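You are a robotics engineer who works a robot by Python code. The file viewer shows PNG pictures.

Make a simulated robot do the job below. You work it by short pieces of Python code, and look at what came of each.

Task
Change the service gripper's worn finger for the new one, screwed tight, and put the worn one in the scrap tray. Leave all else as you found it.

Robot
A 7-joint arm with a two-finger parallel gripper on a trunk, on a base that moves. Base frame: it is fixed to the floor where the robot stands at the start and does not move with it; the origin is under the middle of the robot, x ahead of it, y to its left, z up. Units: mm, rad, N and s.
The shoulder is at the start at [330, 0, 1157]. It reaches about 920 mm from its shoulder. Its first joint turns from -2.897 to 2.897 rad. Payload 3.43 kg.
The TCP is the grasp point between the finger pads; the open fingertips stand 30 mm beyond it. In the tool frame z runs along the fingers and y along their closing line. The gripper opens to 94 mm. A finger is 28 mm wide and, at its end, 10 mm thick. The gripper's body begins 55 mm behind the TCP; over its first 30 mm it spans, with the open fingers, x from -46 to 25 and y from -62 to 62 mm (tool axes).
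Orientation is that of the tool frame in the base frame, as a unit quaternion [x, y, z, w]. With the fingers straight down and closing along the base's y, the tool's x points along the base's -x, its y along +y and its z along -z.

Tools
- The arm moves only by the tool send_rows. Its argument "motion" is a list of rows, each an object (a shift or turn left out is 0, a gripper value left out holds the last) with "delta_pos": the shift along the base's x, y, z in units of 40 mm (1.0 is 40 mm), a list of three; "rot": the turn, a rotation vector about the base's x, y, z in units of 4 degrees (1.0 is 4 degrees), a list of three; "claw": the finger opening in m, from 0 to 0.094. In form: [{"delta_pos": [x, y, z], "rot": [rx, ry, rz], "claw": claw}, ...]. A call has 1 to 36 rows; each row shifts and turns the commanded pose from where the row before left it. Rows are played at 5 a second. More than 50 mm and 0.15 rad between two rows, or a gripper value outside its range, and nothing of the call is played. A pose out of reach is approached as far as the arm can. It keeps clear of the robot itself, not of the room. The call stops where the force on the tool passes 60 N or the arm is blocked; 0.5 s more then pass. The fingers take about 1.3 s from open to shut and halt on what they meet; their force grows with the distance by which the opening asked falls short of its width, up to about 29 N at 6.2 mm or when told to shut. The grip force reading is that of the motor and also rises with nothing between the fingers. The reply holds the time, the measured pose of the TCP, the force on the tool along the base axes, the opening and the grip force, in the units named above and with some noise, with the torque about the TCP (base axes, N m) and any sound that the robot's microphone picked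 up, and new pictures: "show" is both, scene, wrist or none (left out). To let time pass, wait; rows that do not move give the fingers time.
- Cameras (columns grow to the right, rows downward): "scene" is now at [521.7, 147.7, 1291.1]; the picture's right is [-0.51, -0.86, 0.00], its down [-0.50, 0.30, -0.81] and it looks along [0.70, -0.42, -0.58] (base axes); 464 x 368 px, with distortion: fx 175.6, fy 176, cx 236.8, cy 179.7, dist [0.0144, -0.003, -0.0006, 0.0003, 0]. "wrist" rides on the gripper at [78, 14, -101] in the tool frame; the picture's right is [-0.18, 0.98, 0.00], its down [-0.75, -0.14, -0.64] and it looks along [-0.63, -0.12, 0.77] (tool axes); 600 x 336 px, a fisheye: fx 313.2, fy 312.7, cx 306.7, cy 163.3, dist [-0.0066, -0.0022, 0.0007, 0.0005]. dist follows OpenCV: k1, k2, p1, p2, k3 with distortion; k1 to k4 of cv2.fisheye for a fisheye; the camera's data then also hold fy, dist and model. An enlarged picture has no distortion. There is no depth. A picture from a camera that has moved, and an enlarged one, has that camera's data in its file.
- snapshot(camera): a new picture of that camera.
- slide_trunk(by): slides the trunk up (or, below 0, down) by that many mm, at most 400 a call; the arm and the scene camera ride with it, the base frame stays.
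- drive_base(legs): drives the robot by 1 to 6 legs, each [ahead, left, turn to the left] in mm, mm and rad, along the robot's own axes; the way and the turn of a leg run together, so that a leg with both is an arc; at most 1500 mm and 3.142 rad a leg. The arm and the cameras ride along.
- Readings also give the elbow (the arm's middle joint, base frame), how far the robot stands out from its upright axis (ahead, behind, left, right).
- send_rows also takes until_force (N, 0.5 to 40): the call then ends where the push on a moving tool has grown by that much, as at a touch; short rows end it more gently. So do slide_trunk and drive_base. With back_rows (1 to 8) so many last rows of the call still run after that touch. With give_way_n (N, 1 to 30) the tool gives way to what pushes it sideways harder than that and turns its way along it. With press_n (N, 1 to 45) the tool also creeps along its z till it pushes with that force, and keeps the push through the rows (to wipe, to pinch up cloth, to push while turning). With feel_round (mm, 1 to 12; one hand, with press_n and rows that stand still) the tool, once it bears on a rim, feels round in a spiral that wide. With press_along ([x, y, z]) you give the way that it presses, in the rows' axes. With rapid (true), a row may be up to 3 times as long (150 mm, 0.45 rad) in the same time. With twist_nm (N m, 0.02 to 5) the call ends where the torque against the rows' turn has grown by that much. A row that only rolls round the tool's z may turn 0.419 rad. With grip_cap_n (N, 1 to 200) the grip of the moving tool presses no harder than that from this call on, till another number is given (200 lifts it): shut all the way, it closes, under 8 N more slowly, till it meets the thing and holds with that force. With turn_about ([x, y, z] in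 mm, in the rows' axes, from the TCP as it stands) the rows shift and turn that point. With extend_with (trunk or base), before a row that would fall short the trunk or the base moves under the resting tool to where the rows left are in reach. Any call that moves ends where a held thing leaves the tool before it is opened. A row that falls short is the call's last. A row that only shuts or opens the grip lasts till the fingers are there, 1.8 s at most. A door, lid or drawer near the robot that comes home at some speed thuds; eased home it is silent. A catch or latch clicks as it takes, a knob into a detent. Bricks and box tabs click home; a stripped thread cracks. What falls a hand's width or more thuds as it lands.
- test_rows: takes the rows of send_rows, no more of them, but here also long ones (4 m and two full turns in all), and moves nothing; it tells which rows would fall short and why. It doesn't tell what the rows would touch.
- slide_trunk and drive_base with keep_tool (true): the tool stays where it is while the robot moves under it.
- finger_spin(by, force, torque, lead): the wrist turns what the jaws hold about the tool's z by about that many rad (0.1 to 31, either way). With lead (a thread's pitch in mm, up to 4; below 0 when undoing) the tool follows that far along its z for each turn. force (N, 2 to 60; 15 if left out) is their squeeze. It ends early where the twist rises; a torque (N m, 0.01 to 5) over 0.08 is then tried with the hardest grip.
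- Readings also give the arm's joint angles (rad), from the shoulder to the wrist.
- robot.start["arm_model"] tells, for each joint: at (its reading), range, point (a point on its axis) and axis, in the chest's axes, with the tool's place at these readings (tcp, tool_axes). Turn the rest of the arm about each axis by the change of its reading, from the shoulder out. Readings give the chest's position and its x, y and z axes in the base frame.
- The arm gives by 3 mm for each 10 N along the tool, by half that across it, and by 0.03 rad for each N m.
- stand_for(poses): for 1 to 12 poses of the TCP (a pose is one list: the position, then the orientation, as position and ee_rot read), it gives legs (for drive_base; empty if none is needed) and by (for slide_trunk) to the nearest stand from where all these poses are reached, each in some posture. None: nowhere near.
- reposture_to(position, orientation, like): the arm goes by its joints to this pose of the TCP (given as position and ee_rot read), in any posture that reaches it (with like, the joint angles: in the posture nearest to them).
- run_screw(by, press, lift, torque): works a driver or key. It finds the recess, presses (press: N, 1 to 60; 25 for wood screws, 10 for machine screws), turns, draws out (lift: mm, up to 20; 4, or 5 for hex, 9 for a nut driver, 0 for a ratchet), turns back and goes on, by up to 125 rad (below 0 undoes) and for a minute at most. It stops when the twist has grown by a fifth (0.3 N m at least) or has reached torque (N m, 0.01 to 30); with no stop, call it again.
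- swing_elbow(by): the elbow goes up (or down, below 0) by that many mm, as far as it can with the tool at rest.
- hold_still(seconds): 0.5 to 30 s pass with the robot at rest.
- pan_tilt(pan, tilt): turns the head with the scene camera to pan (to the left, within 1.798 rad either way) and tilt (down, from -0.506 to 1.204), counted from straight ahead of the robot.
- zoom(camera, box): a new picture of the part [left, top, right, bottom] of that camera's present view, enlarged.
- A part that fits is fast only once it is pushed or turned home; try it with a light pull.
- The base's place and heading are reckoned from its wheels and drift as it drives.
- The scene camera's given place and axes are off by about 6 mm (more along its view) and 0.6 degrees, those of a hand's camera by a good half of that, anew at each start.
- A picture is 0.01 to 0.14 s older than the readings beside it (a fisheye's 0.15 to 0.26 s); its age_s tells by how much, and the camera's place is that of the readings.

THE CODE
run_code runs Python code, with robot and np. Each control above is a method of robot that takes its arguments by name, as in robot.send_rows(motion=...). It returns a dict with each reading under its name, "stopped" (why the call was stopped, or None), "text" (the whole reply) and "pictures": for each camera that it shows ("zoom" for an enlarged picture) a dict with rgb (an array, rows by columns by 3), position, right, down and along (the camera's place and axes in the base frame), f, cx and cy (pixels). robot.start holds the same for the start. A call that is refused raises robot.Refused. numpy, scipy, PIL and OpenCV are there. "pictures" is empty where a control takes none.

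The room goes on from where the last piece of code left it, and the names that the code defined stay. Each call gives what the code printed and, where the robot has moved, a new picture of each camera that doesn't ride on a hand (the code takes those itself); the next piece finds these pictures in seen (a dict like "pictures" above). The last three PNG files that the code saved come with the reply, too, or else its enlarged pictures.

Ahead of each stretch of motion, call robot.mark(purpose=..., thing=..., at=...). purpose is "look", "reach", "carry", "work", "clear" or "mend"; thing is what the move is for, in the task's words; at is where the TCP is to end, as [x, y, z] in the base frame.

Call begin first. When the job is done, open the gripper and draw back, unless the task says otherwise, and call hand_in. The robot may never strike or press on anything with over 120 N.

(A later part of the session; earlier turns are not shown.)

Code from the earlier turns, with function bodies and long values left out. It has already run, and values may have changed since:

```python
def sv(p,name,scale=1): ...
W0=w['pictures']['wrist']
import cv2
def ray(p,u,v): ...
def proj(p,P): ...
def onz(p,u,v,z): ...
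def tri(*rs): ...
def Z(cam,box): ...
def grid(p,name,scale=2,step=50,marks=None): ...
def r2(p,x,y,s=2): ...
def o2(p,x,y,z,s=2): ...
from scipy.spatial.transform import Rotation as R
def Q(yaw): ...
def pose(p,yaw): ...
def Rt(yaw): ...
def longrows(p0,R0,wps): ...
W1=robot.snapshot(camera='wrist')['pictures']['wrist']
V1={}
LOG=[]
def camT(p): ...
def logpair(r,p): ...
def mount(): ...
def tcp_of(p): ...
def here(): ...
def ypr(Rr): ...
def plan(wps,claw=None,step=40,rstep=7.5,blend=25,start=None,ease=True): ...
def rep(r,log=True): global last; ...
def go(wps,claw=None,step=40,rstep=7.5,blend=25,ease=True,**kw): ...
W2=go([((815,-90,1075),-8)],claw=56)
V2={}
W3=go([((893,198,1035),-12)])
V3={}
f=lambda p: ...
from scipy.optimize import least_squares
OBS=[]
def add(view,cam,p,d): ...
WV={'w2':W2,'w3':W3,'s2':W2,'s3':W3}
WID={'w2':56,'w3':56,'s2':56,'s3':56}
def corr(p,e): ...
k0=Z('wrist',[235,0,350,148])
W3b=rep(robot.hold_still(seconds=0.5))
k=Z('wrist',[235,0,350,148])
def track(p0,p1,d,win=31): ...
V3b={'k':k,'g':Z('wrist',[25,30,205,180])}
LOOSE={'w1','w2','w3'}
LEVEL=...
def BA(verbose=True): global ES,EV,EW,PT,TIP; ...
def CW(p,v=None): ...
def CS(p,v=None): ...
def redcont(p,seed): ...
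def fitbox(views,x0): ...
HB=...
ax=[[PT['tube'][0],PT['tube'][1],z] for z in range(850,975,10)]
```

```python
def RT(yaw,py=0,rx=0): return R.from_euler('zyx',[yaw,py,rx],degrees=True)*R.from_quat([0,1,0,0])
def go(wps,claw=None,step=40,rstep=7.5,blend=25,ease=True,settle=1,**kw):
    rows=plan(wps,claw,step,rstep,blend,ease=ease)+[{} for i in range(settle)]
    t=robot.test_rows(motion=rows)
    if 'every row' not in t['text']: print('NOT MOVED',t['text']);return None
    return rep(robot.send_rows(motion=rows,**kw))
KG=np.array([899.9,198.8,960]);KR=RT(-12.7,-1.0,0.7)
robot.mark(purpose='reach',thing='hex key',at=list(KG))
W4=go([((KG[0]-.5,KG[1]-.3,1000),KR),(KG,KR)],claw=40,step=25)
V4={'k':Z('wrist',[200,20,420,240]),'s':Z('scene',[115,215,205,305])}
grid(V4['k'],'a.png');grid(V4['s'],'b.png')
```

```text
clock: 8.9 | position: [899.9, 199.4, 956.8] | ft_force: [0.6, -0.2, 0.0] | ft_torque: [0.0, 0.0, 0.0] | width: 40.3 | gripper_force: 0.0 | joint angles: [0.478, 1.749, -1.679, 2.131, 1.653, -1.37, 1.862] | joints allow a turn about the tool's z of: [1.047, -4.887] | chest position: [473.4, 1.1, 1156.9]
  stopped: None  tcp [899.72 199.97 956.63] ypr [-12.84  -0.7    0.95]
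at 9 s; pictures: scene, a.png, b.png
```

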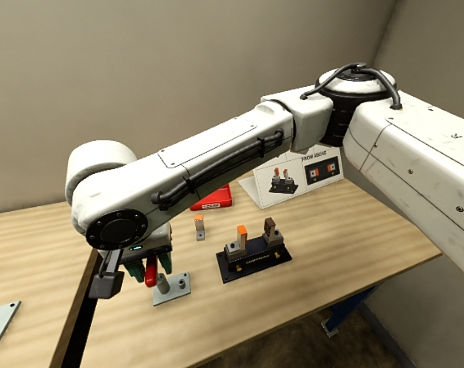

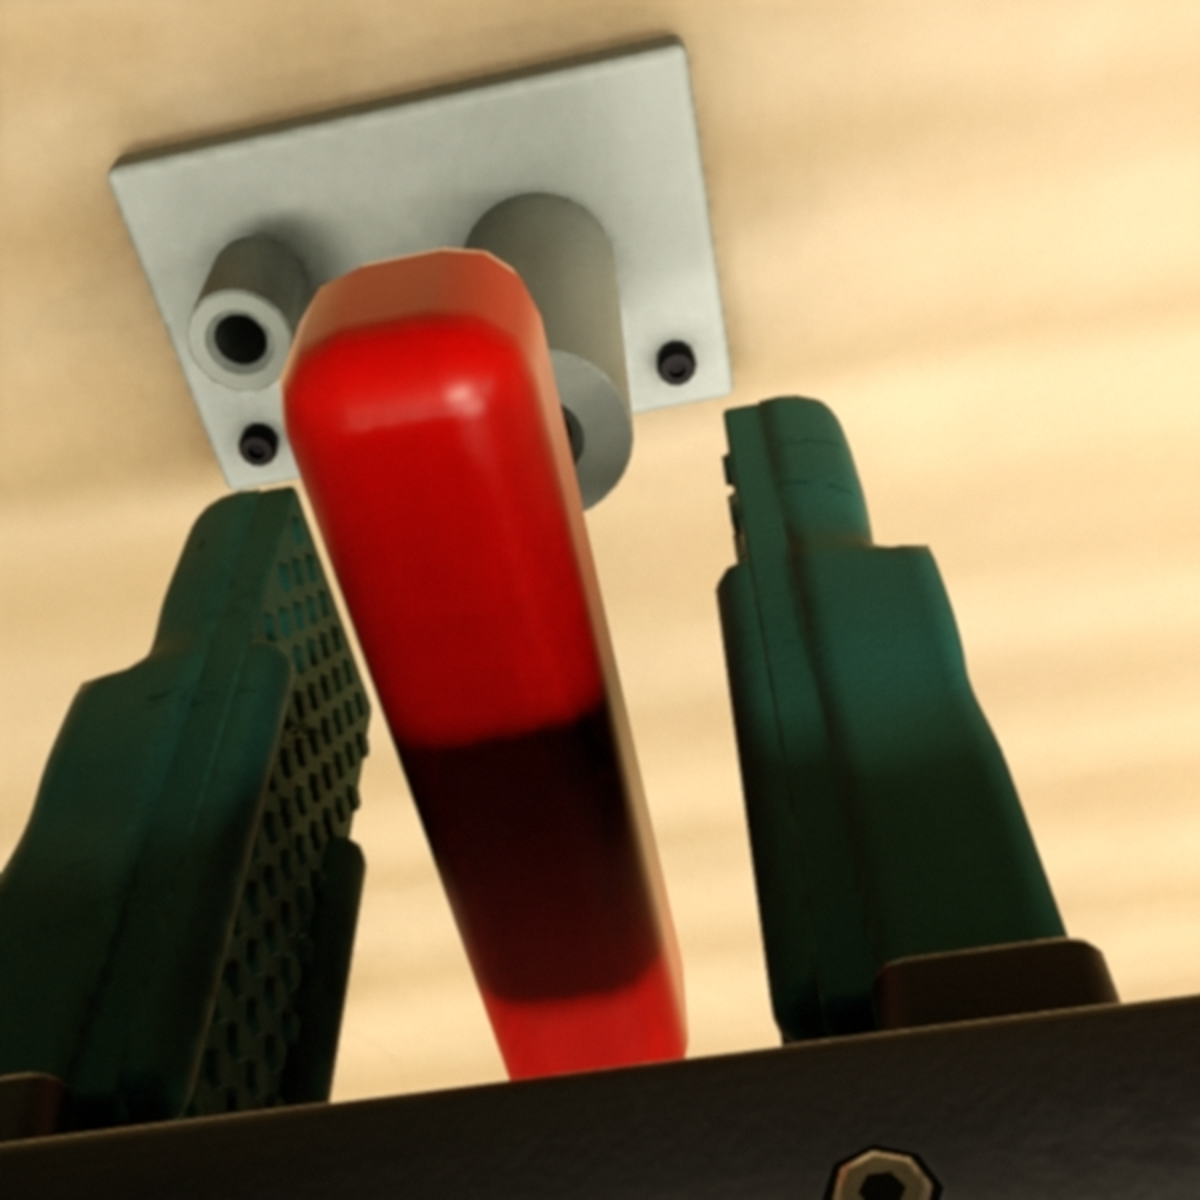

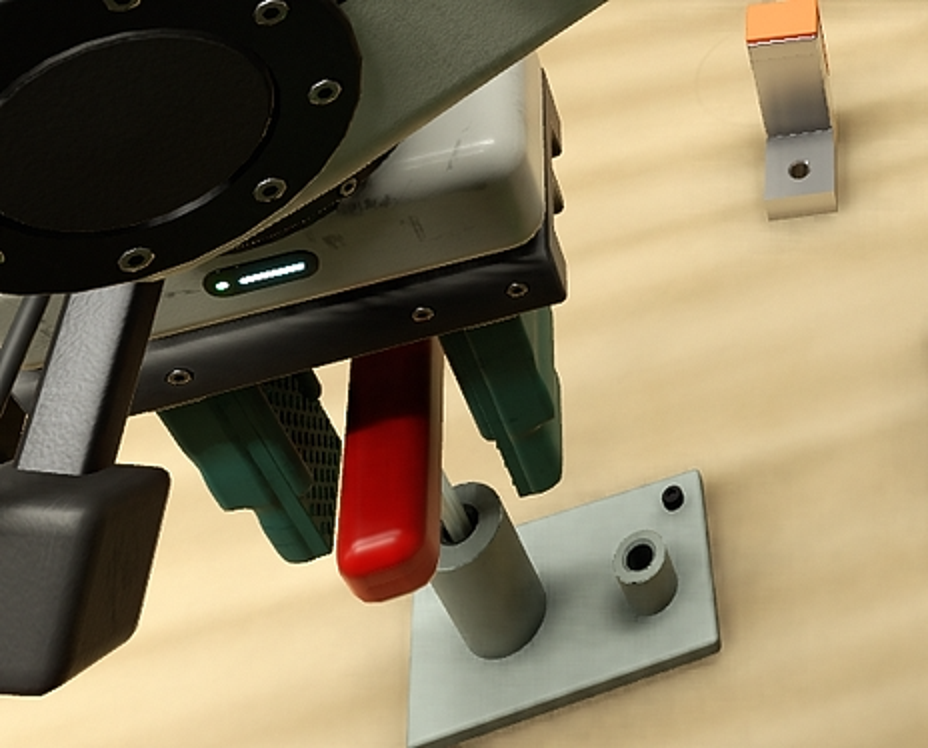

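```python
add('w4','w',V4['k'],{'post':(240,339),'sNR':(109,172),'sNL':(683,43),'sFR':(231,488),'sb1':(257,447),'sb2':(676,366),'T++':(725,411),'T+-':(295,488),'T--':(370,712)})
add('w3b','w',V3b['k'],{'sb2':(873,469)})
add('s4','s',V4['s'],{'post':(639,557),'sb1':(672,495),'T++':(332,552),'T+-':(519,496)})
WV.update(w4=W4,s4=W4);WID.update(w4=40.3,s4=40.3)
BA()
HB=fitbox([(CW(V3b['k']),redcont(V3b['k'],(680,600))),(CS(V1['key']),redcont(V1['key'],(290,250))),(CW(V2['s'],'w2'),redcont(V2['s'],(900,700)))],HB)
q,rr=here();print(rr.inv().apply(HB[:3]-q),rr.inv().apply(PT['tube']-q),mount()[0])
grid(CW(V4['k']),'a.png',marks=[q+rr.apply([x,y,z]) for x in (-35,0,35) for y in (-9,9) for z in (-9,3)])
```

```text
cost 70.5652477612984 EW [ 3.52  1.27  1.34 16.64  4.01 12.37] [0.16 0.46 0.7  2.53 0.94 1.02] ES [ -0.26   1.54  -1.52 -22.05   8.8   10.06] odo [-5.09 -0.27  0.13] tip [13.33  0.56 29.88]
w0 rms 0.77 worst screw 1.45 [ 0.    0.02  0.   -0.03 -0.03  0.02]
s0 rms 0.62 worst sNR 1.40 [ 0.01 -0.02 -0.03  0.02 -0.   -0.01]
s1 rms 0.40 worst bNR 0.85 [-0.01  0.04  0.01 -0.03 -0.01 -0.01]
w1 rms 0.40 worst b4 0.90 [-1.02 -1.08  1.19  0.44 -3.15 -0.36]
w2 rms 0.24 worst sNL 0.61 [-1.29  1.43  1.37  0.25  0.76 -4.98]
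w3 rms 0.30 worst sFR 0.70 [-0.13 -0.67  0.03  0.97 -0.89 -0.49]
s3 rms 0.53 worst T+- 0.99 [-0.   -0.09  0.04  0.08  0.02  0.04]
s2 rms 0.26 worst T++ 0.38 [-0.01  0.04 -0.   -0.04 -0.01  0.01]
w3b rms 0.44 worst sFR 1.30 [ 0.21 -0.23 -0.03  0.14  0.12  0.1 ]
w4 rms 0.49 worst sFR 0.89 [-0.14  0.26  0.02 -0.11 -0.07 -0.04]
s4 rms 0.43 worst T++ 0.58 [ 0.01  0.03 -0.01 -0.04  0.01 -0.02]
b1[849.23  68.97 849.25]; b2[811.4  -96.74 849.22]; b3[909.08  55.8  849.23]; b4[ 870.86 -110.56  849.19]; bFL[917.89  63.49 846.89]; bNL[843.48  79.89 844.55]; bNR[ 801.72 -103.96  843.14]; fFR[857.37 -91.24 915.26]; fNR[834.38 -85.9  915.23]; nFL[1026.3    75.05  900.69]; nFR[1017.11   53.41  900.73]; nNL[1011.72   80.85  900.71]; nNR[1002.57   59.21  900.7 ]; nhole[993.04  76.69 847.9 ]; oFL[883.17  17.35 967.17]; oFR[879.55   2.25 967.32]; oNL[860.43  22.61 967.14]; oNR[856.73   7.16 967.21]; post[886.26 164.28 865.33]; sFR[911.66 142.68 844.63]; sNL[881.9  230.56 844.66]; sNR[864.61 153.46 844.61]; sb1[906.96 151.47 847.69]; sb2[924.95 213.08 838.13]; screw[848.54 -77.89 920.38]; screwL[874.19  35.44 920.48]; tube[900.64 199.78 898.73]; wFL[867.39 -50.8  967.14]; wFR[863.98 -65.8  967.12]; wNL[844.69 -45.68 967.17]; wNR[841.22 -60.93 967.05]
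box [898.75 198.5  958.83 -16.77   0.09  -7.15  80.31  22.8   15.7    0.  ] rms 6.965968697703638e-06
[ 0.6  -1.6  -2.23] [-0.46 -1.07 57.9 ] [  77.46   14.54 -100.75]
at 9 s; pictures: a.png
```

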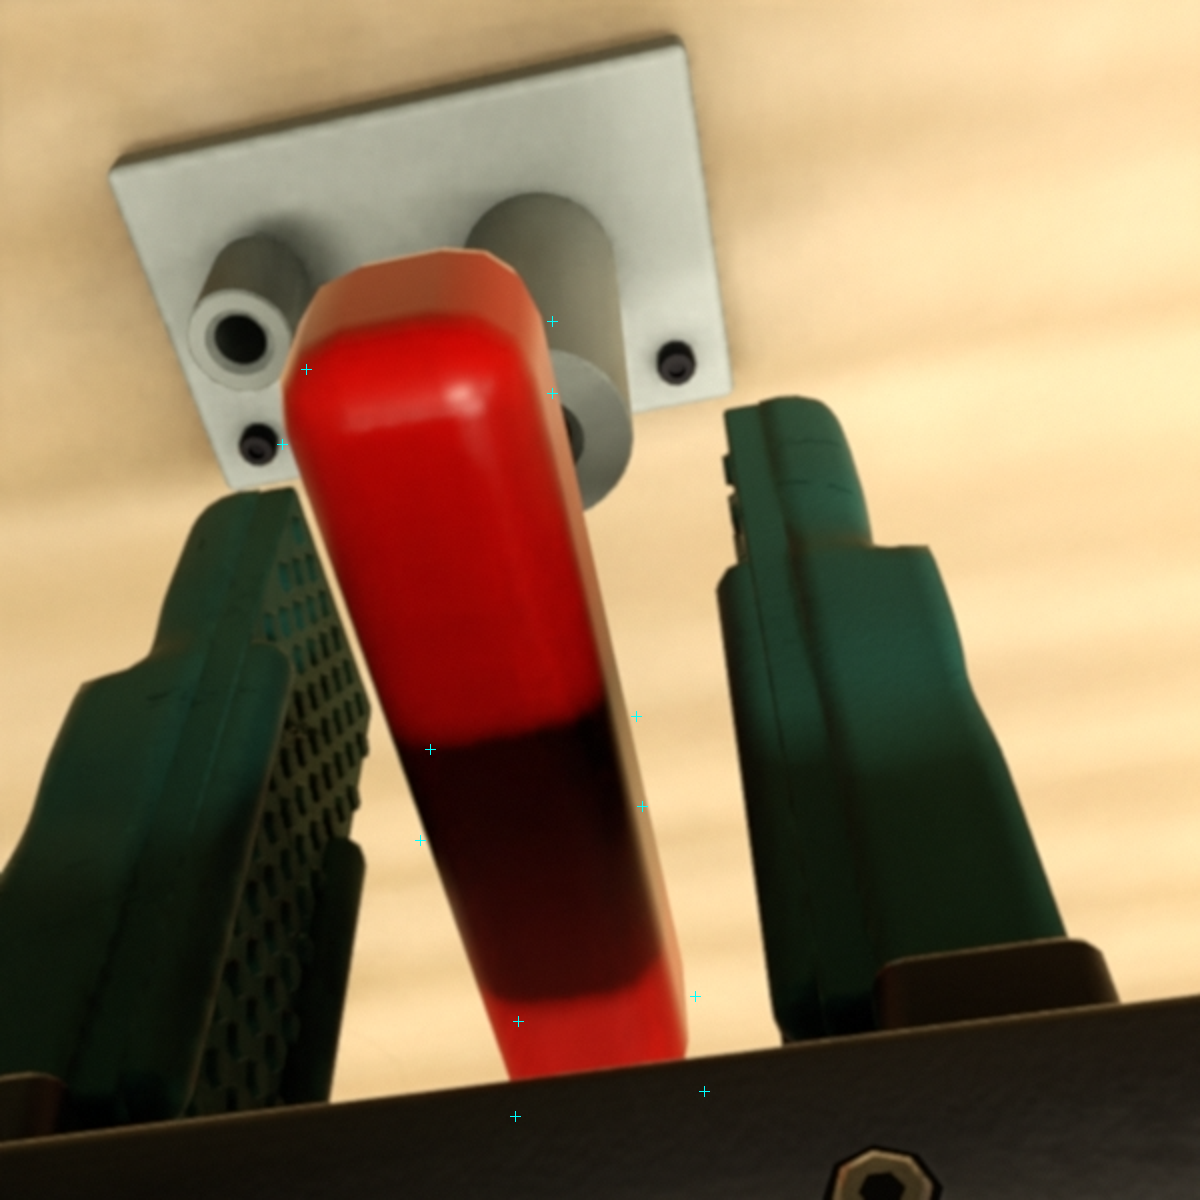

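```python
d=rr.apply([0,-1.0,0])
W5=rep(robot.send_rows(motion=[{'delta_pos':list(d/40),'claw':0.0},{'claw':0.0},{},{},{}]))
V5={'k':Z('wrist',[200,20,420,240]),'s':Z('scene',[115,215,205,305]),'g':Z('wrist',[0,30,200,200])}
grid(V5['k'],'a.png');grid(V5['s'],'b.png');grid(V5['g'],'c.png')
dd={'post':(240,339),'sNR':(109,172),'sNL':(683,43),'sb1':(257,447),'sb2':(676,366)}
tt=track(V4['k'],V5['k'],dd)
for k_ in dd: print(k_,np.array(tt[k_])-dd[k_],2*(proj(V5['k'],PT[k_])-proj(V4['k'],PT[k_])))
```

```text
clock: 10.0 | position: [899.0, 199.1, 958.2] | ft_force: [0.1, 0.4, -0.3] | mean force: [0.2, 0.0, -0.03] | ft_torque: [0.01, -0.02, 0.0] | width: 21.5 | gripper_force: 29.3 | joint angles: [0.482, 1.751, -1.677, 2.133, 1.655, -1.372, 1.862] | joints allow a turn about the tool's z of: [1.047, -4.887] | chest position: [473.4, 1.1, 1156.9]
  stopped: None  tcp [899.   198.77 958.08] ypr [-12.87  -0.65   0.95]
post [ 7.73 -1.83] [[12.92 -2.56]]
sNR [ 5.35 -1.18] [[13.49 -1.18]]
sNL [11.15 -1.91] [[10.01 -0.76]]
sb1 [ 6.7  -0.83] [[11.36 -2.68]]
sb2 [ 7.83 -1.42] [[ 8.82 -2.33]]
at 10 s; pictures: scene, a.png, b.png, c.png
```

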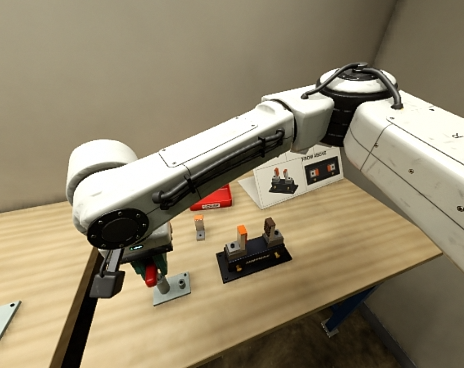

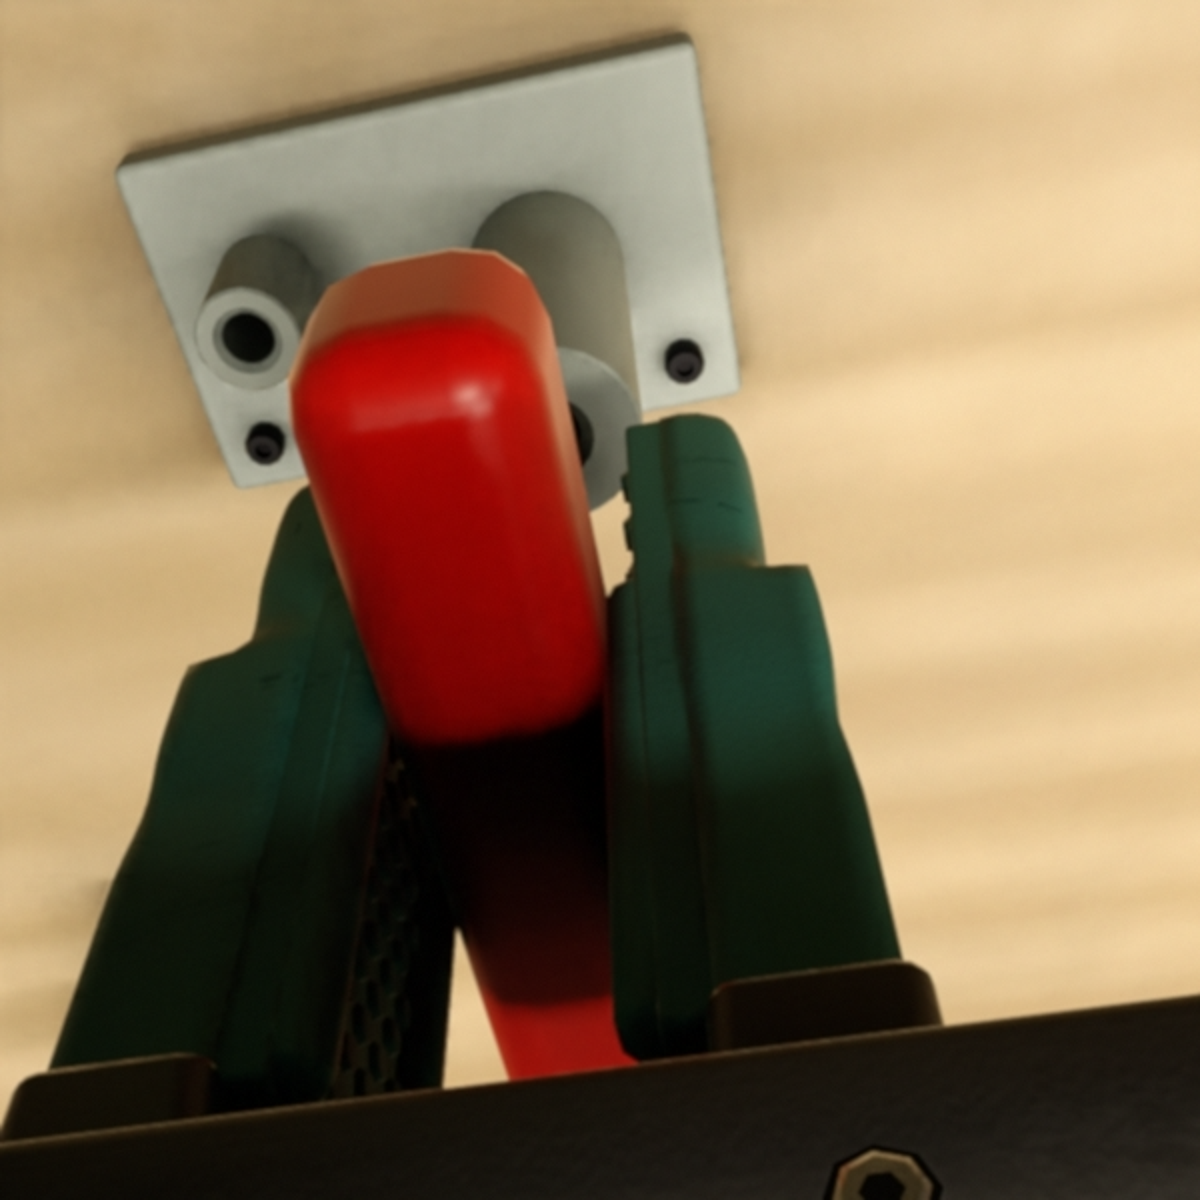

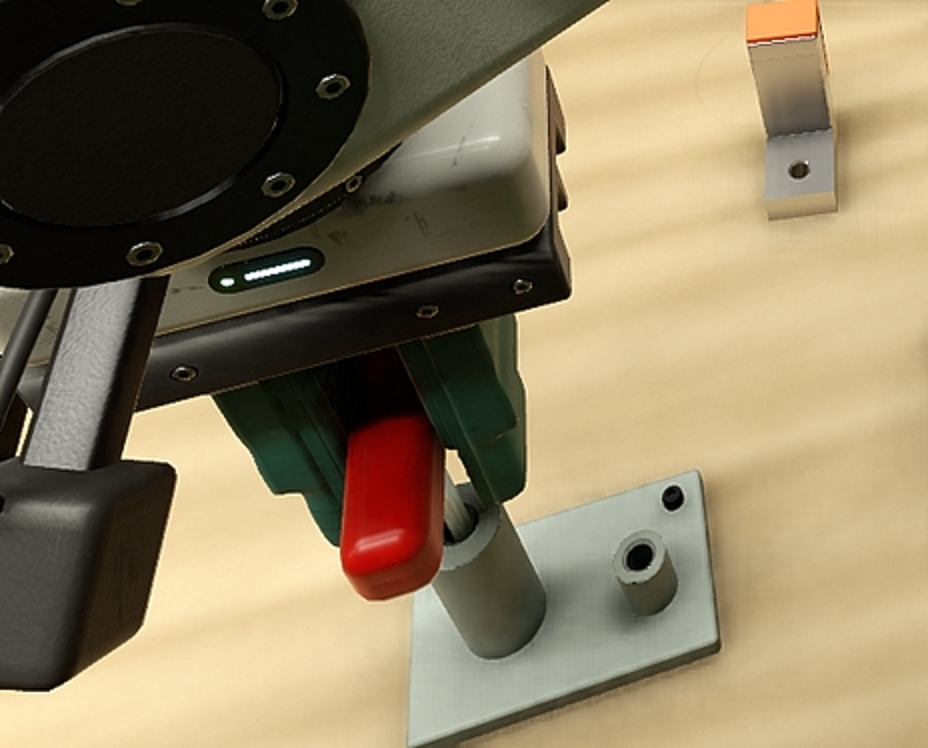

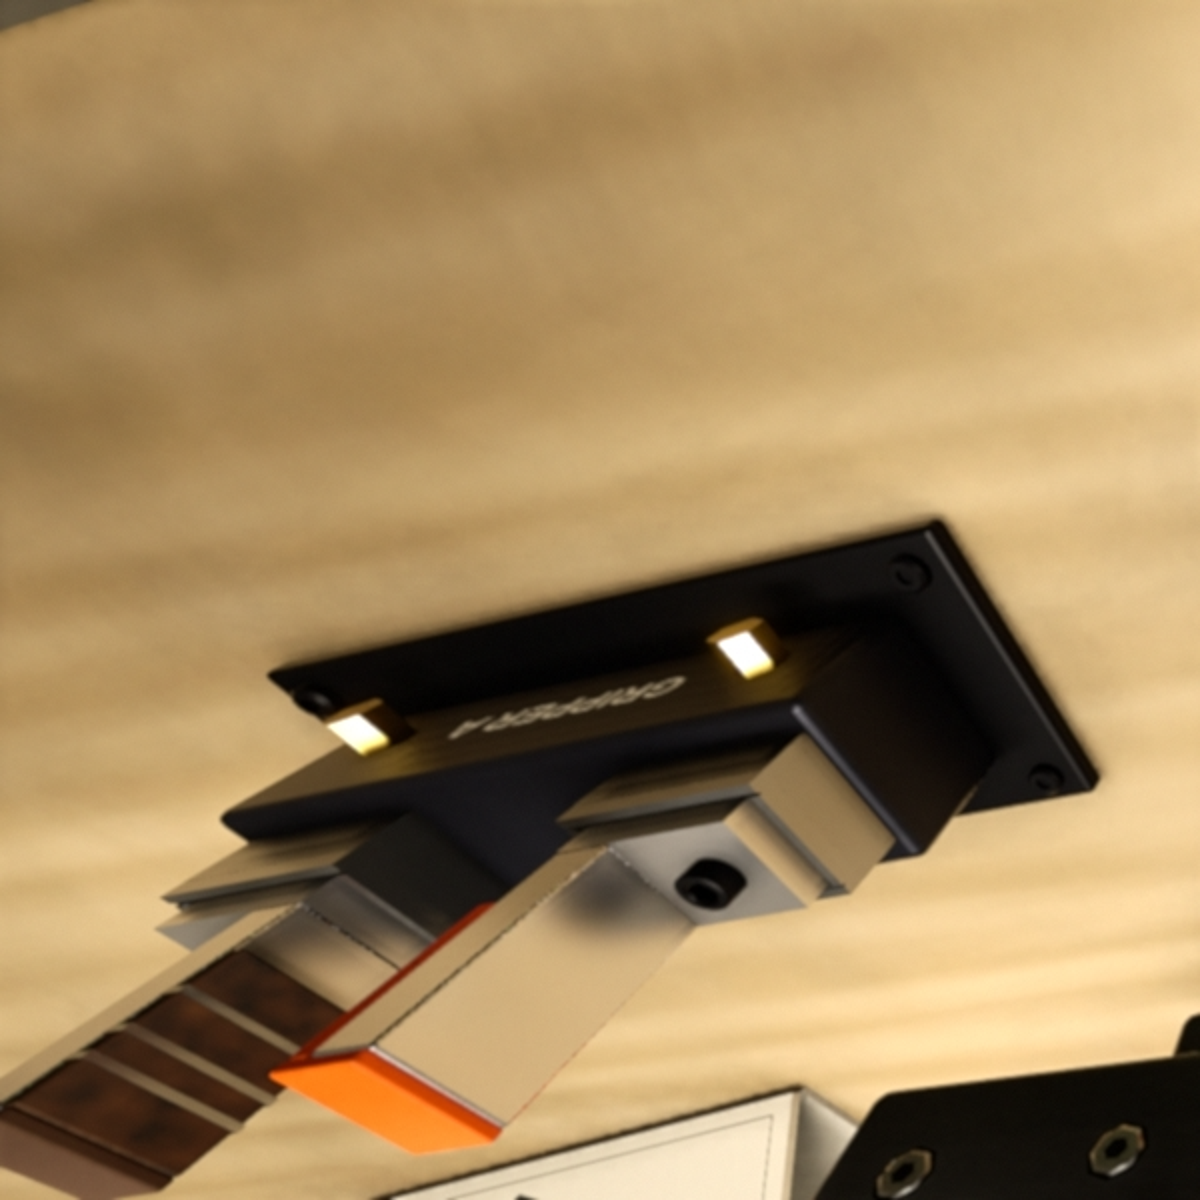

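```python
add('w5','w',V5['k'],dict(post=tt['post'],sb1=tt['sb1'],sb2=tt['sb2']))
add('w5','w',V5['g'],dict(screwL=(700,890),oNR=(271,1076),oNL=(366,1054),oFR=(413,1154),oFL=(497,1139),b1=(904,578),b3=(1041,780)))
LOOSE.add('w4');LEVEL.append(['sb1','sb2'])
OBS[:]=[o for o in OBS if o[3][:2] not in('bN','bF','sN','sF')]
BA()
KGRASP=here()
sc=PT['screw']
robot.mark(purpose='carry',thing='hex key',at=[sc[0],sc[1],1040])
q=KGRASP[0]
W6=go([((q[0]+.5,q[1],1030),None),((q[0],q[1]-10,1102),RT(-12.7)),((sc[0],sc[1]-3,1102),RT(-12.7)),((sc[0],sc[1]-1,1075),RT(-12.7))],step=35,settle=3)
V6={'k':Z('wrist',[255,20,375,140]),'s':Z('scene',[245,175,320,250])}
grid(V6['k'],'a.png');grid(V6['s'],'b.png')
```

```text
code19:28: RuntimeWarning: Mean of empty slice.
  z=np.array([P[names.index(n),2] for n in L if n in names]);out.append((z-z.mean())/.2)
numpy/_core/_methods.py:144: RuntimeWarning: invalid value encountered in scalar divide
  ret = ret.dtype.type(ret / rcount)
cost 67.49185898517524 EW [ 3.66  1.47  0.96 17.65  3.69 11.67] [0.16 0.49 0.71 2.79 0.92 1.13] ES [ -1.31   1.13  -1.44 -23.47  11.47   9.34] odo [-5.5  -1.06  1.2 ] tip [13.35  0.62 29.89]
w0 rms 0.74 worst screw 1.39 [ 0.    0.03  0.   -0.03 -0.02  0.03]
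s0 rms 0.44 worst post 1.01 [ 0.01 -0.01 -0.03  0.   -0.   -0.01]
s1 rms 0.33 worst screwL 0.73 [ 0.02  0.03  0.01 -0.03  0.02 -0.02]
w1 rms 0.40 worst b4 0.89 [-1.2  -1.09  1.36  0.66 -3.24  0.38]
w2 rms 0.19 worst oNR 0.47 [-1.35  1.44  1.69  1.1  -0.23 -3.91]
w3 rms 0.26 worst wNL 0.52 [-0.46 -0.82  0.49  0.99 -0.84  0.28]
s3 rms 0.59 worst T+- 0.96 [-0.01 -0.09  0.03  0.08  0.01  0.04]
s2 rms 0.26 worst T++ 0.40 [-0.02  0.04  0.   -0.03 -0.02  0.01]
w3b rms 0.37 worst wNR 0.65 [ 0.11 -0.41  0.02  0.16  0.09  0.09]
w4 rms 0.12 worst T++ 0.17 [-0.42  0.91 -0.74 -0.54 -0.23 -0.28]
s4 rms 0.44 worst T++ 0.61 [ 0.    0.03 -0.02 -0.03 -0.   -0.02]
w5 rms 0.53 worst oNL 1.10 [-0.03  0.46 -0.03 -0.13 -0.04 -0.06]
b1[848.88  68.83 849.17]; b2[810.88 -96.86 849.13]; b3[908.53  55.8  849.11]; b4[ 870.33 -110.71  849.09]; fFR[856.96 -91.36 915.22]; fNR[833.99 -86.   915.19]; nFL[1025.52   74.47  900.79]; nFR[1016.35   52.9   900.84]; nNL[1011.     80.29  900.82]; nNR[1001.86   58.71  900.81]; nhole[992.21  76.14 848.15]; oFL[882.99  17.25 967.02]; oFR[879.32   2.12 967.23]; oNL[860.28  22.56 966.98]; oNR[856.58   7.05 967.15]; post[885.93 164.09 865.43]; sb1[906.6  151.27 847.8 ]; sb2[921.02 213.69 847.79]; screw[848.16 -78.01 920.34]; screwL[873.81  35.33 920.42]; tube[900.28 199.19 898.99]; wFL[867.15 -50.94 967.07]; wFR[863.72 -65.93 967.05]; wNL[844.46 -45.77 967.12]; wNR[840.97 -61.03 967.  ]
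clock: 13.7 | position: [846.1, -80.4, 1075.0] | ft_force: [-0.4, 0.1, -0.9] | mean force: [-0.16, -0.08, -0.63] | ft_torque: [0.02, 0.02, -0.02] | width: 21.5 | gripper_force: 28.1 | joint angles: [1.262, 1.754, -1.25, 2.349, 1.923, -1.665, 1.356] | joints allow a turn about the tool's z of: [1.745, -4.363] | chest position: [473.4, 1.0, 1156.6]
  stopped: None  tcp [ 848.18  -79.47 1075.26] ypr [-12.67  -0.12  -0.18]
at 14 s; pictures: scene, a.png, b.png
```

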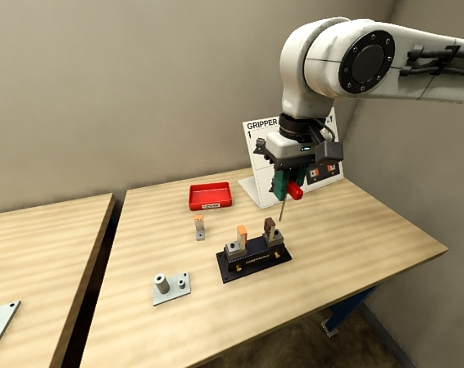

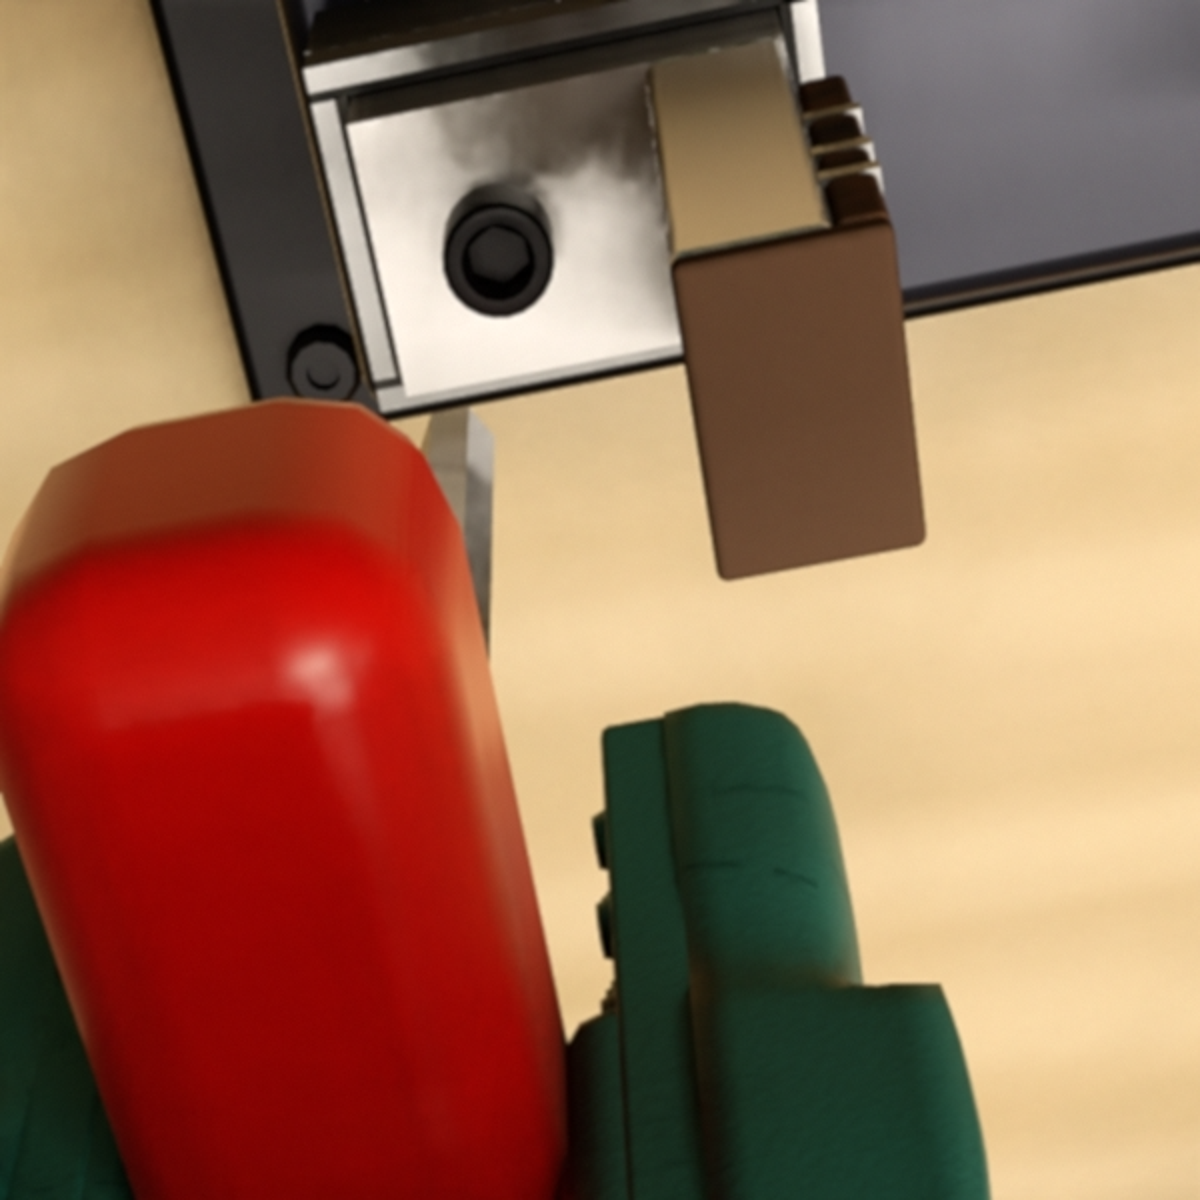

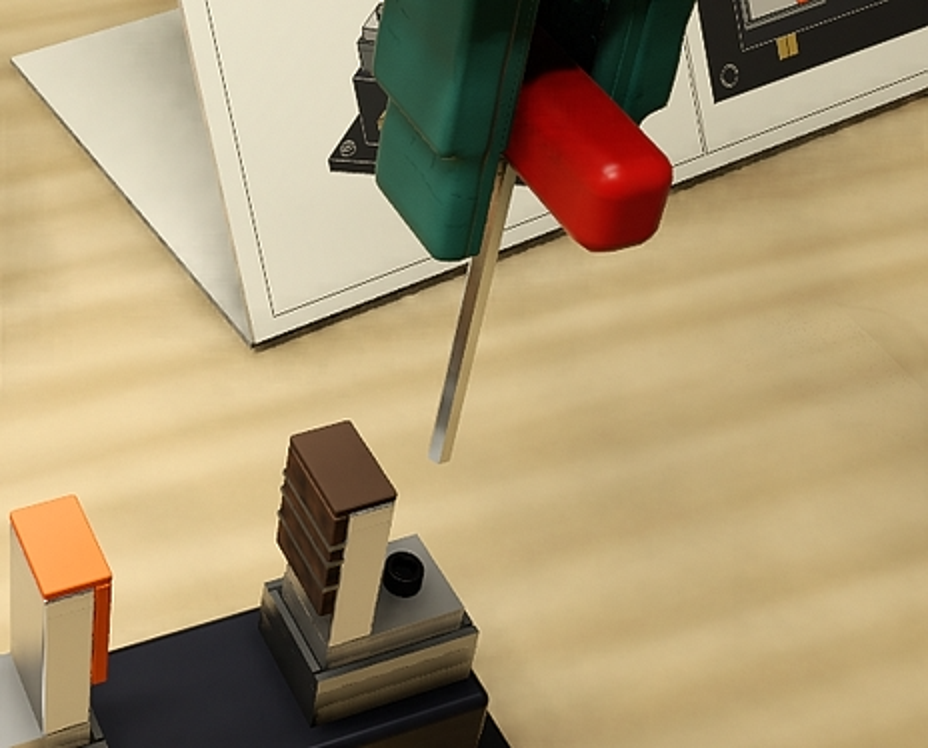

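```python
LEVEL[:]=[L for L in LEVEL if L[0]!='sFR']
add('w6','w',V6['k'],dict(screw=(498,260),wNR=(675,265),wNL=(892,226),wFR=(721,580),wFL=(926,543),fNR=(347,123),fFR=(405,396),b4=(324,373),ktip=(458,441)))
add('s6','s',V6['s'],dict(screw=(404,567),wNR=(397,494),wNL=(338,511),wFR=(349,420),wFL=(291,436),ktip=(440,456)))
V6['t']=Z('scene',[147,265,195,308]);V6['st']=Z('wrist',[480,0,600,100]);V6['g']=Z('wrist',[380,0,500,150])
BA()
q,rr=here();print('tip in tool',rr.inv().apply(PT['ktip']-q))
for a,b in LOG: print(a,np.degrees((b*mount()[1].inv()).as_rotvec()))
grid(CS(V6['t']),'a.png',marks=[PT['tube'],PT['post']]);grid(CW(V6['st']),'b.png',marks=list(PT.values()));grid(CW(V6['g']),'c.png',marks=list(PT.values()))
```

```text
cost 104.0770029517623 EW [ 3.3  -0.08 -0.22  8.38  4.96  8.51] [0.16 0.47 0.7  2.62 0.92 1.07] ES [  0.45   4.64  -2.17 -13.1    5.8    9.56] odo [-5.36 -1.16  1.01] tip [13.55  0.73 29.89]
w0 rms 0.86 worst screw 1.72 [ 0.02  0.06 -0.02 -0.08  0.03  0.07]
s0 rms 0.36 worst nFL 0.69 [ 0.03  0.02 -0.01 -0.03  0.04 -0.03]
s1 rms 0.36 worst screwL 0.71 [-0.05 -0.02  0.02  0.02 -0.06 -0.02]
w1 rms 0.44 worst b4 1.13 [ 0.26 -0.5   1.5  -0.19 -2.29  0.25]
w2 rms 0.23 worst b4 0.52 [-0.08  1.6   1.3  -0.93  1.68 -3.57]
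w3 rms 0.25 worst wNR 0.55 [-0.49 -0.88  0.37  0.98 -0.42  0.09]
s3 rms 0.65 worst T+- 0.92 [ 0.01 -0.11  0.05  0.1   0.03  0.04]
s2 rms 0.63 worst T+- 0.69 [ 0.13  0.1  -0.06 -0.1   0.14  0.02]
w3b rms 0.36 worst wNR 0.73 [ 0.13 -0.47  0.02  0.17  0.11  0.09]
w4 rms 0.11 worst T-- 0.14 [-0.45  1.6  -0.72 -1.05 -0.23 -0.34]
s4 rms 0.85 worst T++ 1.17 [ 0.01  0.06 -0.03 -0.07  0.   -0.04]
w5 rms 0.55 worst oNL 1.18 [-0.03  1.23 -0.03 -0.15 -0.04 -0.06]
w6 rms 0.17 worst b4 0.27 [-0.72 -0.21 -0.02  0.11 -0.15 -0.06]
s6 rms 0.48 worst wNL 0.70 [-0.13 -0.06  0.04  0.08 -0.15  0.02]
b1[849.63  69.1  851.73]; b2[812.61 -95.9  851.65]; b3[909.17  56.01 851.67]; b4[ 872.61 -109.16  851.6 ]; fFR[858.01 -90.09 917.55]; fNR[834.82 -84.79 917.53]; ktip[848.44 -80.   963.06]; nFL[1025.66   76.05  904.36]; nFR[1016.57   54.47  904.41]; nNL[1010.98   81.71  904.38]; nNR[1001.93   60.13  904.37]; nhole[992.91  77.37 851.59]; oFL[882.72  18.38 969.35]; oFR[879.12   3.29 969.57]; oNL[860.05  23.6  969.22]; oNR[856.42   8.13 969.39]; post[885.86 164.06 868.15]; sb1[906.62 151.27 850.79]; sb2[920.66 213.29 850.77]; screw[848.95 -76.76 922.73]; screwL[873.92  36.14 922.86]; tube[900.09 199.89 901.08]; wFL[867.54 -49.57 969.42]; wFR[864.11 -64.74 969.36]; wNL[844.56 -44.51 969.4 ]; wNR[841.1  -59.67 969.27]
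tip in tool [ -0.06  -0.17 112.21]
[  77.7    14.6  -101.24] [-0.03 -0.08  0.03]
[  78.07   16.06 -100.14] [-0.02 -0.03  0.04]
[  78.11   14.63 -100.3 ] [ 0.02  0.05 -0.01]
[  76.5    13.64 -101.15] [ 0.04 -0.01  0.05]
[  76.6    13.62 -101.05] [ 0.03 -0.03  0.05]
[  77.8    14.69 -100.6 ] [-0.12 -0.02 -0.12]
[  77.31   14.24 -100.66] [0.01 0.02 0.03]
[  75.22   16.06 -101.14] [ 0.06  0.08 -0.08]
at 14 s; pictures: a.png, b.png, c.png
```

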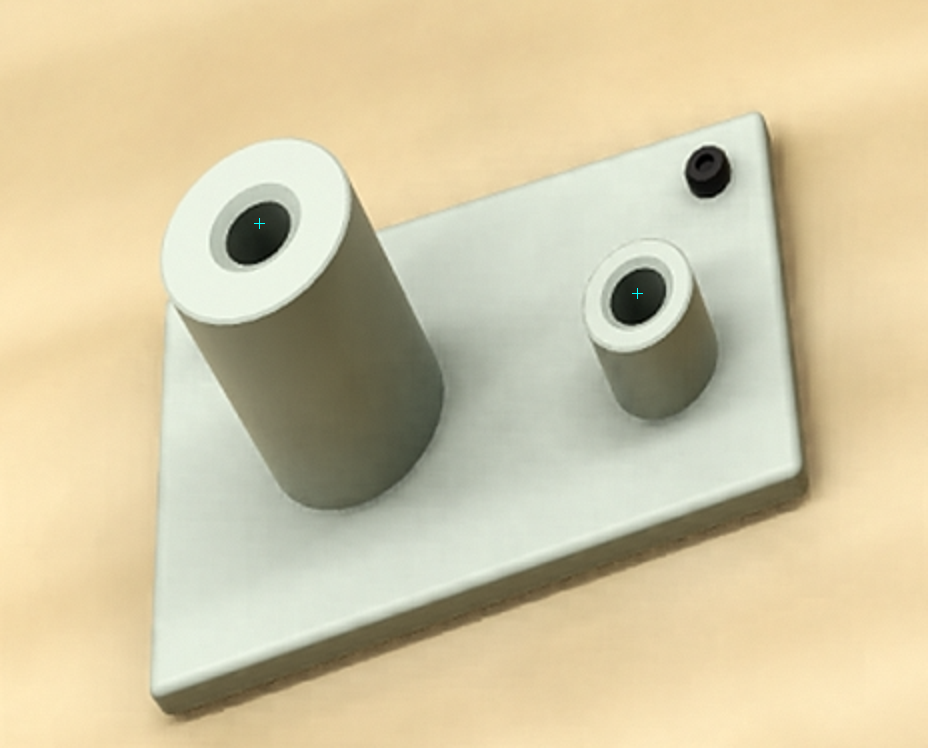

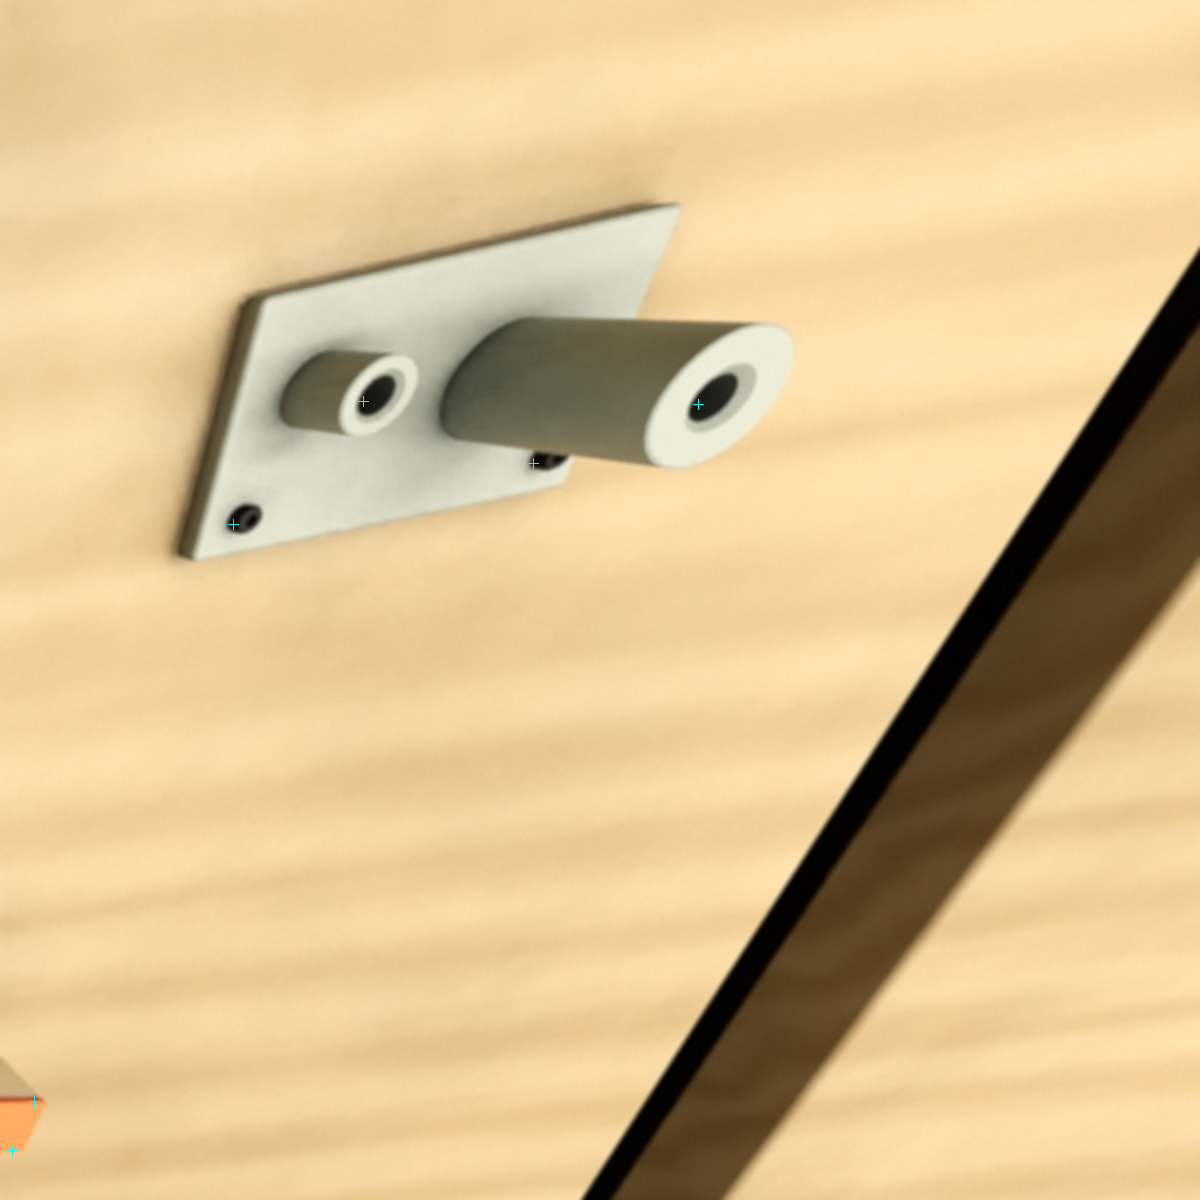

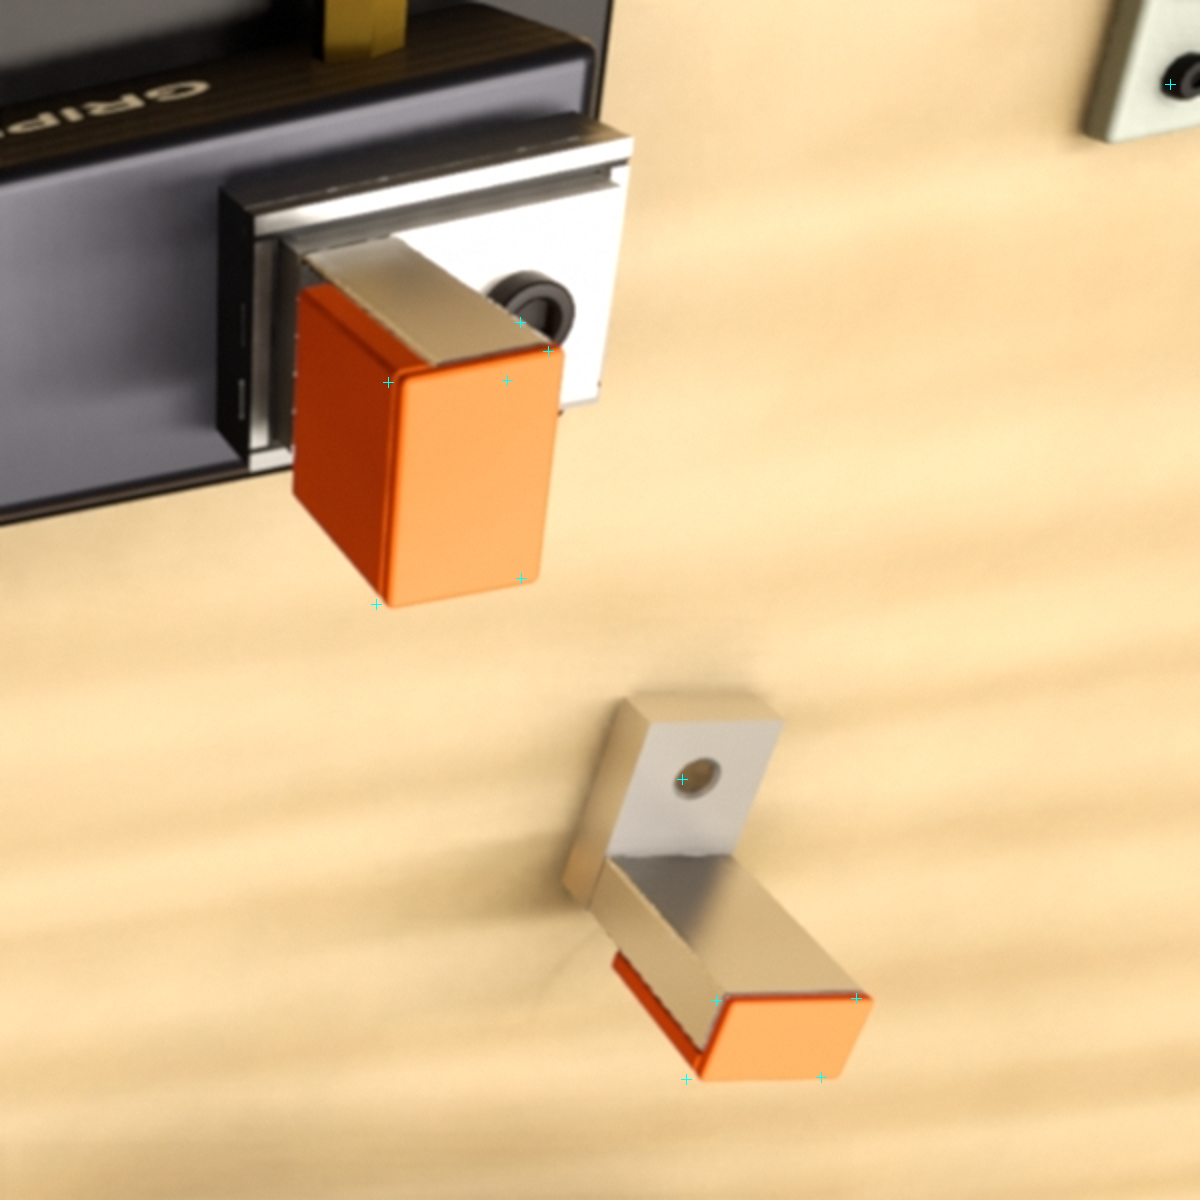

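```python
add('w6','w',V6['st'],dict(post=(379,394),tube=(719,396),sb1=(250,519)))
add('w6','w',V6['g'],dict(oNR=(405,379),oNL=(566,351),oFR=(391,608),oFL=(538,581),nhole=(697,778),nNR=(731,999),nNL=(873,997),nFR=(702,1081),nFL=(837,1078)))
add('s6','s',V6['t'],dict(tube=(256,230),post=(638,295),sb1=(707,163)))
VI={'w0':(0,W0),'w1':(1,W1),'w2':(2,W2),'w3':(3,W3),'w3b':(4,W3b),'w4':(5,W4),'w5':(6,W5),'w6':(7,W6)}
OBS0=list(OBS);WV0=dict(WV)
def shifted(p,v,al):
    i,w=VI[v];q=dict(p);q['position']=p['position']+al*tcp_of(w)[1].apply(mount()[0]-LOG[i][0]);return q
for al in (0,0.5,1,1.5):
    OBS[:]=[(v,c,shifted(p,v,al) if c=='w' else p,k_,x,y) for v,c,p,k_,x,y in OBS0]
    for v in WV0: WV[v]=shifted(WV0[v],'w'+v[1:],al)
    print(al);BA(al==1)
```

```text
0
cost 117.48025143081082 EW [ 3.52 -1.17  0.46  2.12  3.56  7.64] [0.15 0.36 0.67 1.87 0.84 1.03] ES [ 0.52  6.54 -2.84 -7.1   5.43  9.95] odo [-4.39 -0.14 -0.7 ] tip [13.53  0.6  29.87]
0.5
cost 83.56321348644417 EW [ 3.67 -1.14  0.5   2.07  2.75  7.58] [0.14 0.34 0.63 1.72 0.79 1.  ] ES [-0.26  6.12 -3.4  -8.42  7.05  8.9 ] odo [-3.79 -0.34 -0.59] tip [13.53  0.61 29.88]
1
cost 78.28504964985814 EW [ 3.84 -1.05  0.77  2.65  1.57  8.3 ] [0.14 0.34 0.65 1.73 0.79 0.92] ES [-1.2   5.6  -3.9  -9.84  9.35  8.06] odo [-3.06 -0.57 -0.42] tip [13.49  0.58 29.88]
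w0 rms 0.74 worst wNR 1.40 [ 0.04 -0.02 -0.03  0.02  0.09 -0.03]
s0 rms 0.45 worst nFR 1.01 [ 0.02 -0.1  -0.    0.14  0.03  0.03]
s1 rms 0.38 worst screwL 0.87 [ 0.05  0.15 -0.04 -0.16  0.05 -0.02]
w1 rms 0.42 worst nFL 0.78 [-0.46 -2.3  -0.26  1.81  0.21 -0.57]
w2 rms 0.23 worst oNR 0.48 [-1.92  0.62 -0.93  1.1   4.64 -4.59]
w3 rms 0.24 worst wNR 0.50 [-0.54 -0.89  0.06  1.43 -0.55 -0.33]
s3 rms 0.43 worst T+- 0.58 [-0.01 -0.05  0.02  0.04 -0.    0.03]
s2 rms 0.39 worst T+- 0.49 [-0.07 -0.07  0.04  0.07 -0.08 -0.02]
w3b rms 0.34 worst wNR 0.67 [ 0.03 -0.69 -0.06  0.21  0.01  0.06]
w4 rms 0.14 worst T-- 0.19 [-0.08  0.41 -1.06 -0.37 -0.16  0.17]
s4 rms 0.25 worst T+- 0.37 [ 0.02  0.02 -0.   -0.02  0.02 -0.02]
w5 rms 0.52 worst oNL 1.11 [-0.    0.38 -0.01 -0.12 -0.01 -0.05]
w6 rms 0.28 worst post 0.64 [ 0.02  0.34  0.2  -0.18 -0.08  0.08]
s6 rms 0.25 worst wNL 0.50 [-0.02  0.07 -0.01 -0.08 -0.02  0.  ]
b1[849.88  68.75 850.08]; b2[812.5  -97.34 850.07]; b3[909.78  55.42 850.07]; b4[ 872.9  -110.85  850.03]; fFR[857.79 -91.34 916.76]; fNR[834.51 -86.   916.73]; ktip[847.91 -80.98 962.49]; nFL[1026.93   76.14  903.02]; nFR[1017.89   54.47  903.06]; nNL[1012.     81.84  903.04]; nNR[1002.89   60.08  903.03]; nhole[993.99  77.29 849.88]; oFL[882.8   18.12 968.24]; oFR[879.21   2.9  968.47]; oNL[859.97  23.4  968.04]; oNR[856.21   7.88 968.25]; post[886.38 164.18 866.32]; sb1[907.11 151.34 849.64]; sb2[921.24 213.4  849.62]; screw[848.84 -77.97 921.53]; screwL[874.04  35.85 921.58]; tube[900.47 200.9  898.71]; wFL[867.37 -50.57 968.32]; wFR[863.93 -65.76 968.31]; wNL[844.31 -45.4  968.29]; wNR[840.84 -60.64 968.19]
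1.5
cost 97.05000380215594 EW [ 4.   -1.15  1.05  2.18  0.63  8.46] [0.15 0.34 0.68 1.72 0.81 0.89] ES [-1.83  5.54 -4.49 -9.48 10.74  7.02] odo [-2.54 -0.57 -0.24] tip [13.47  0.54 29.89]
at 14 s; pictures: none, as the robot has not moved
```

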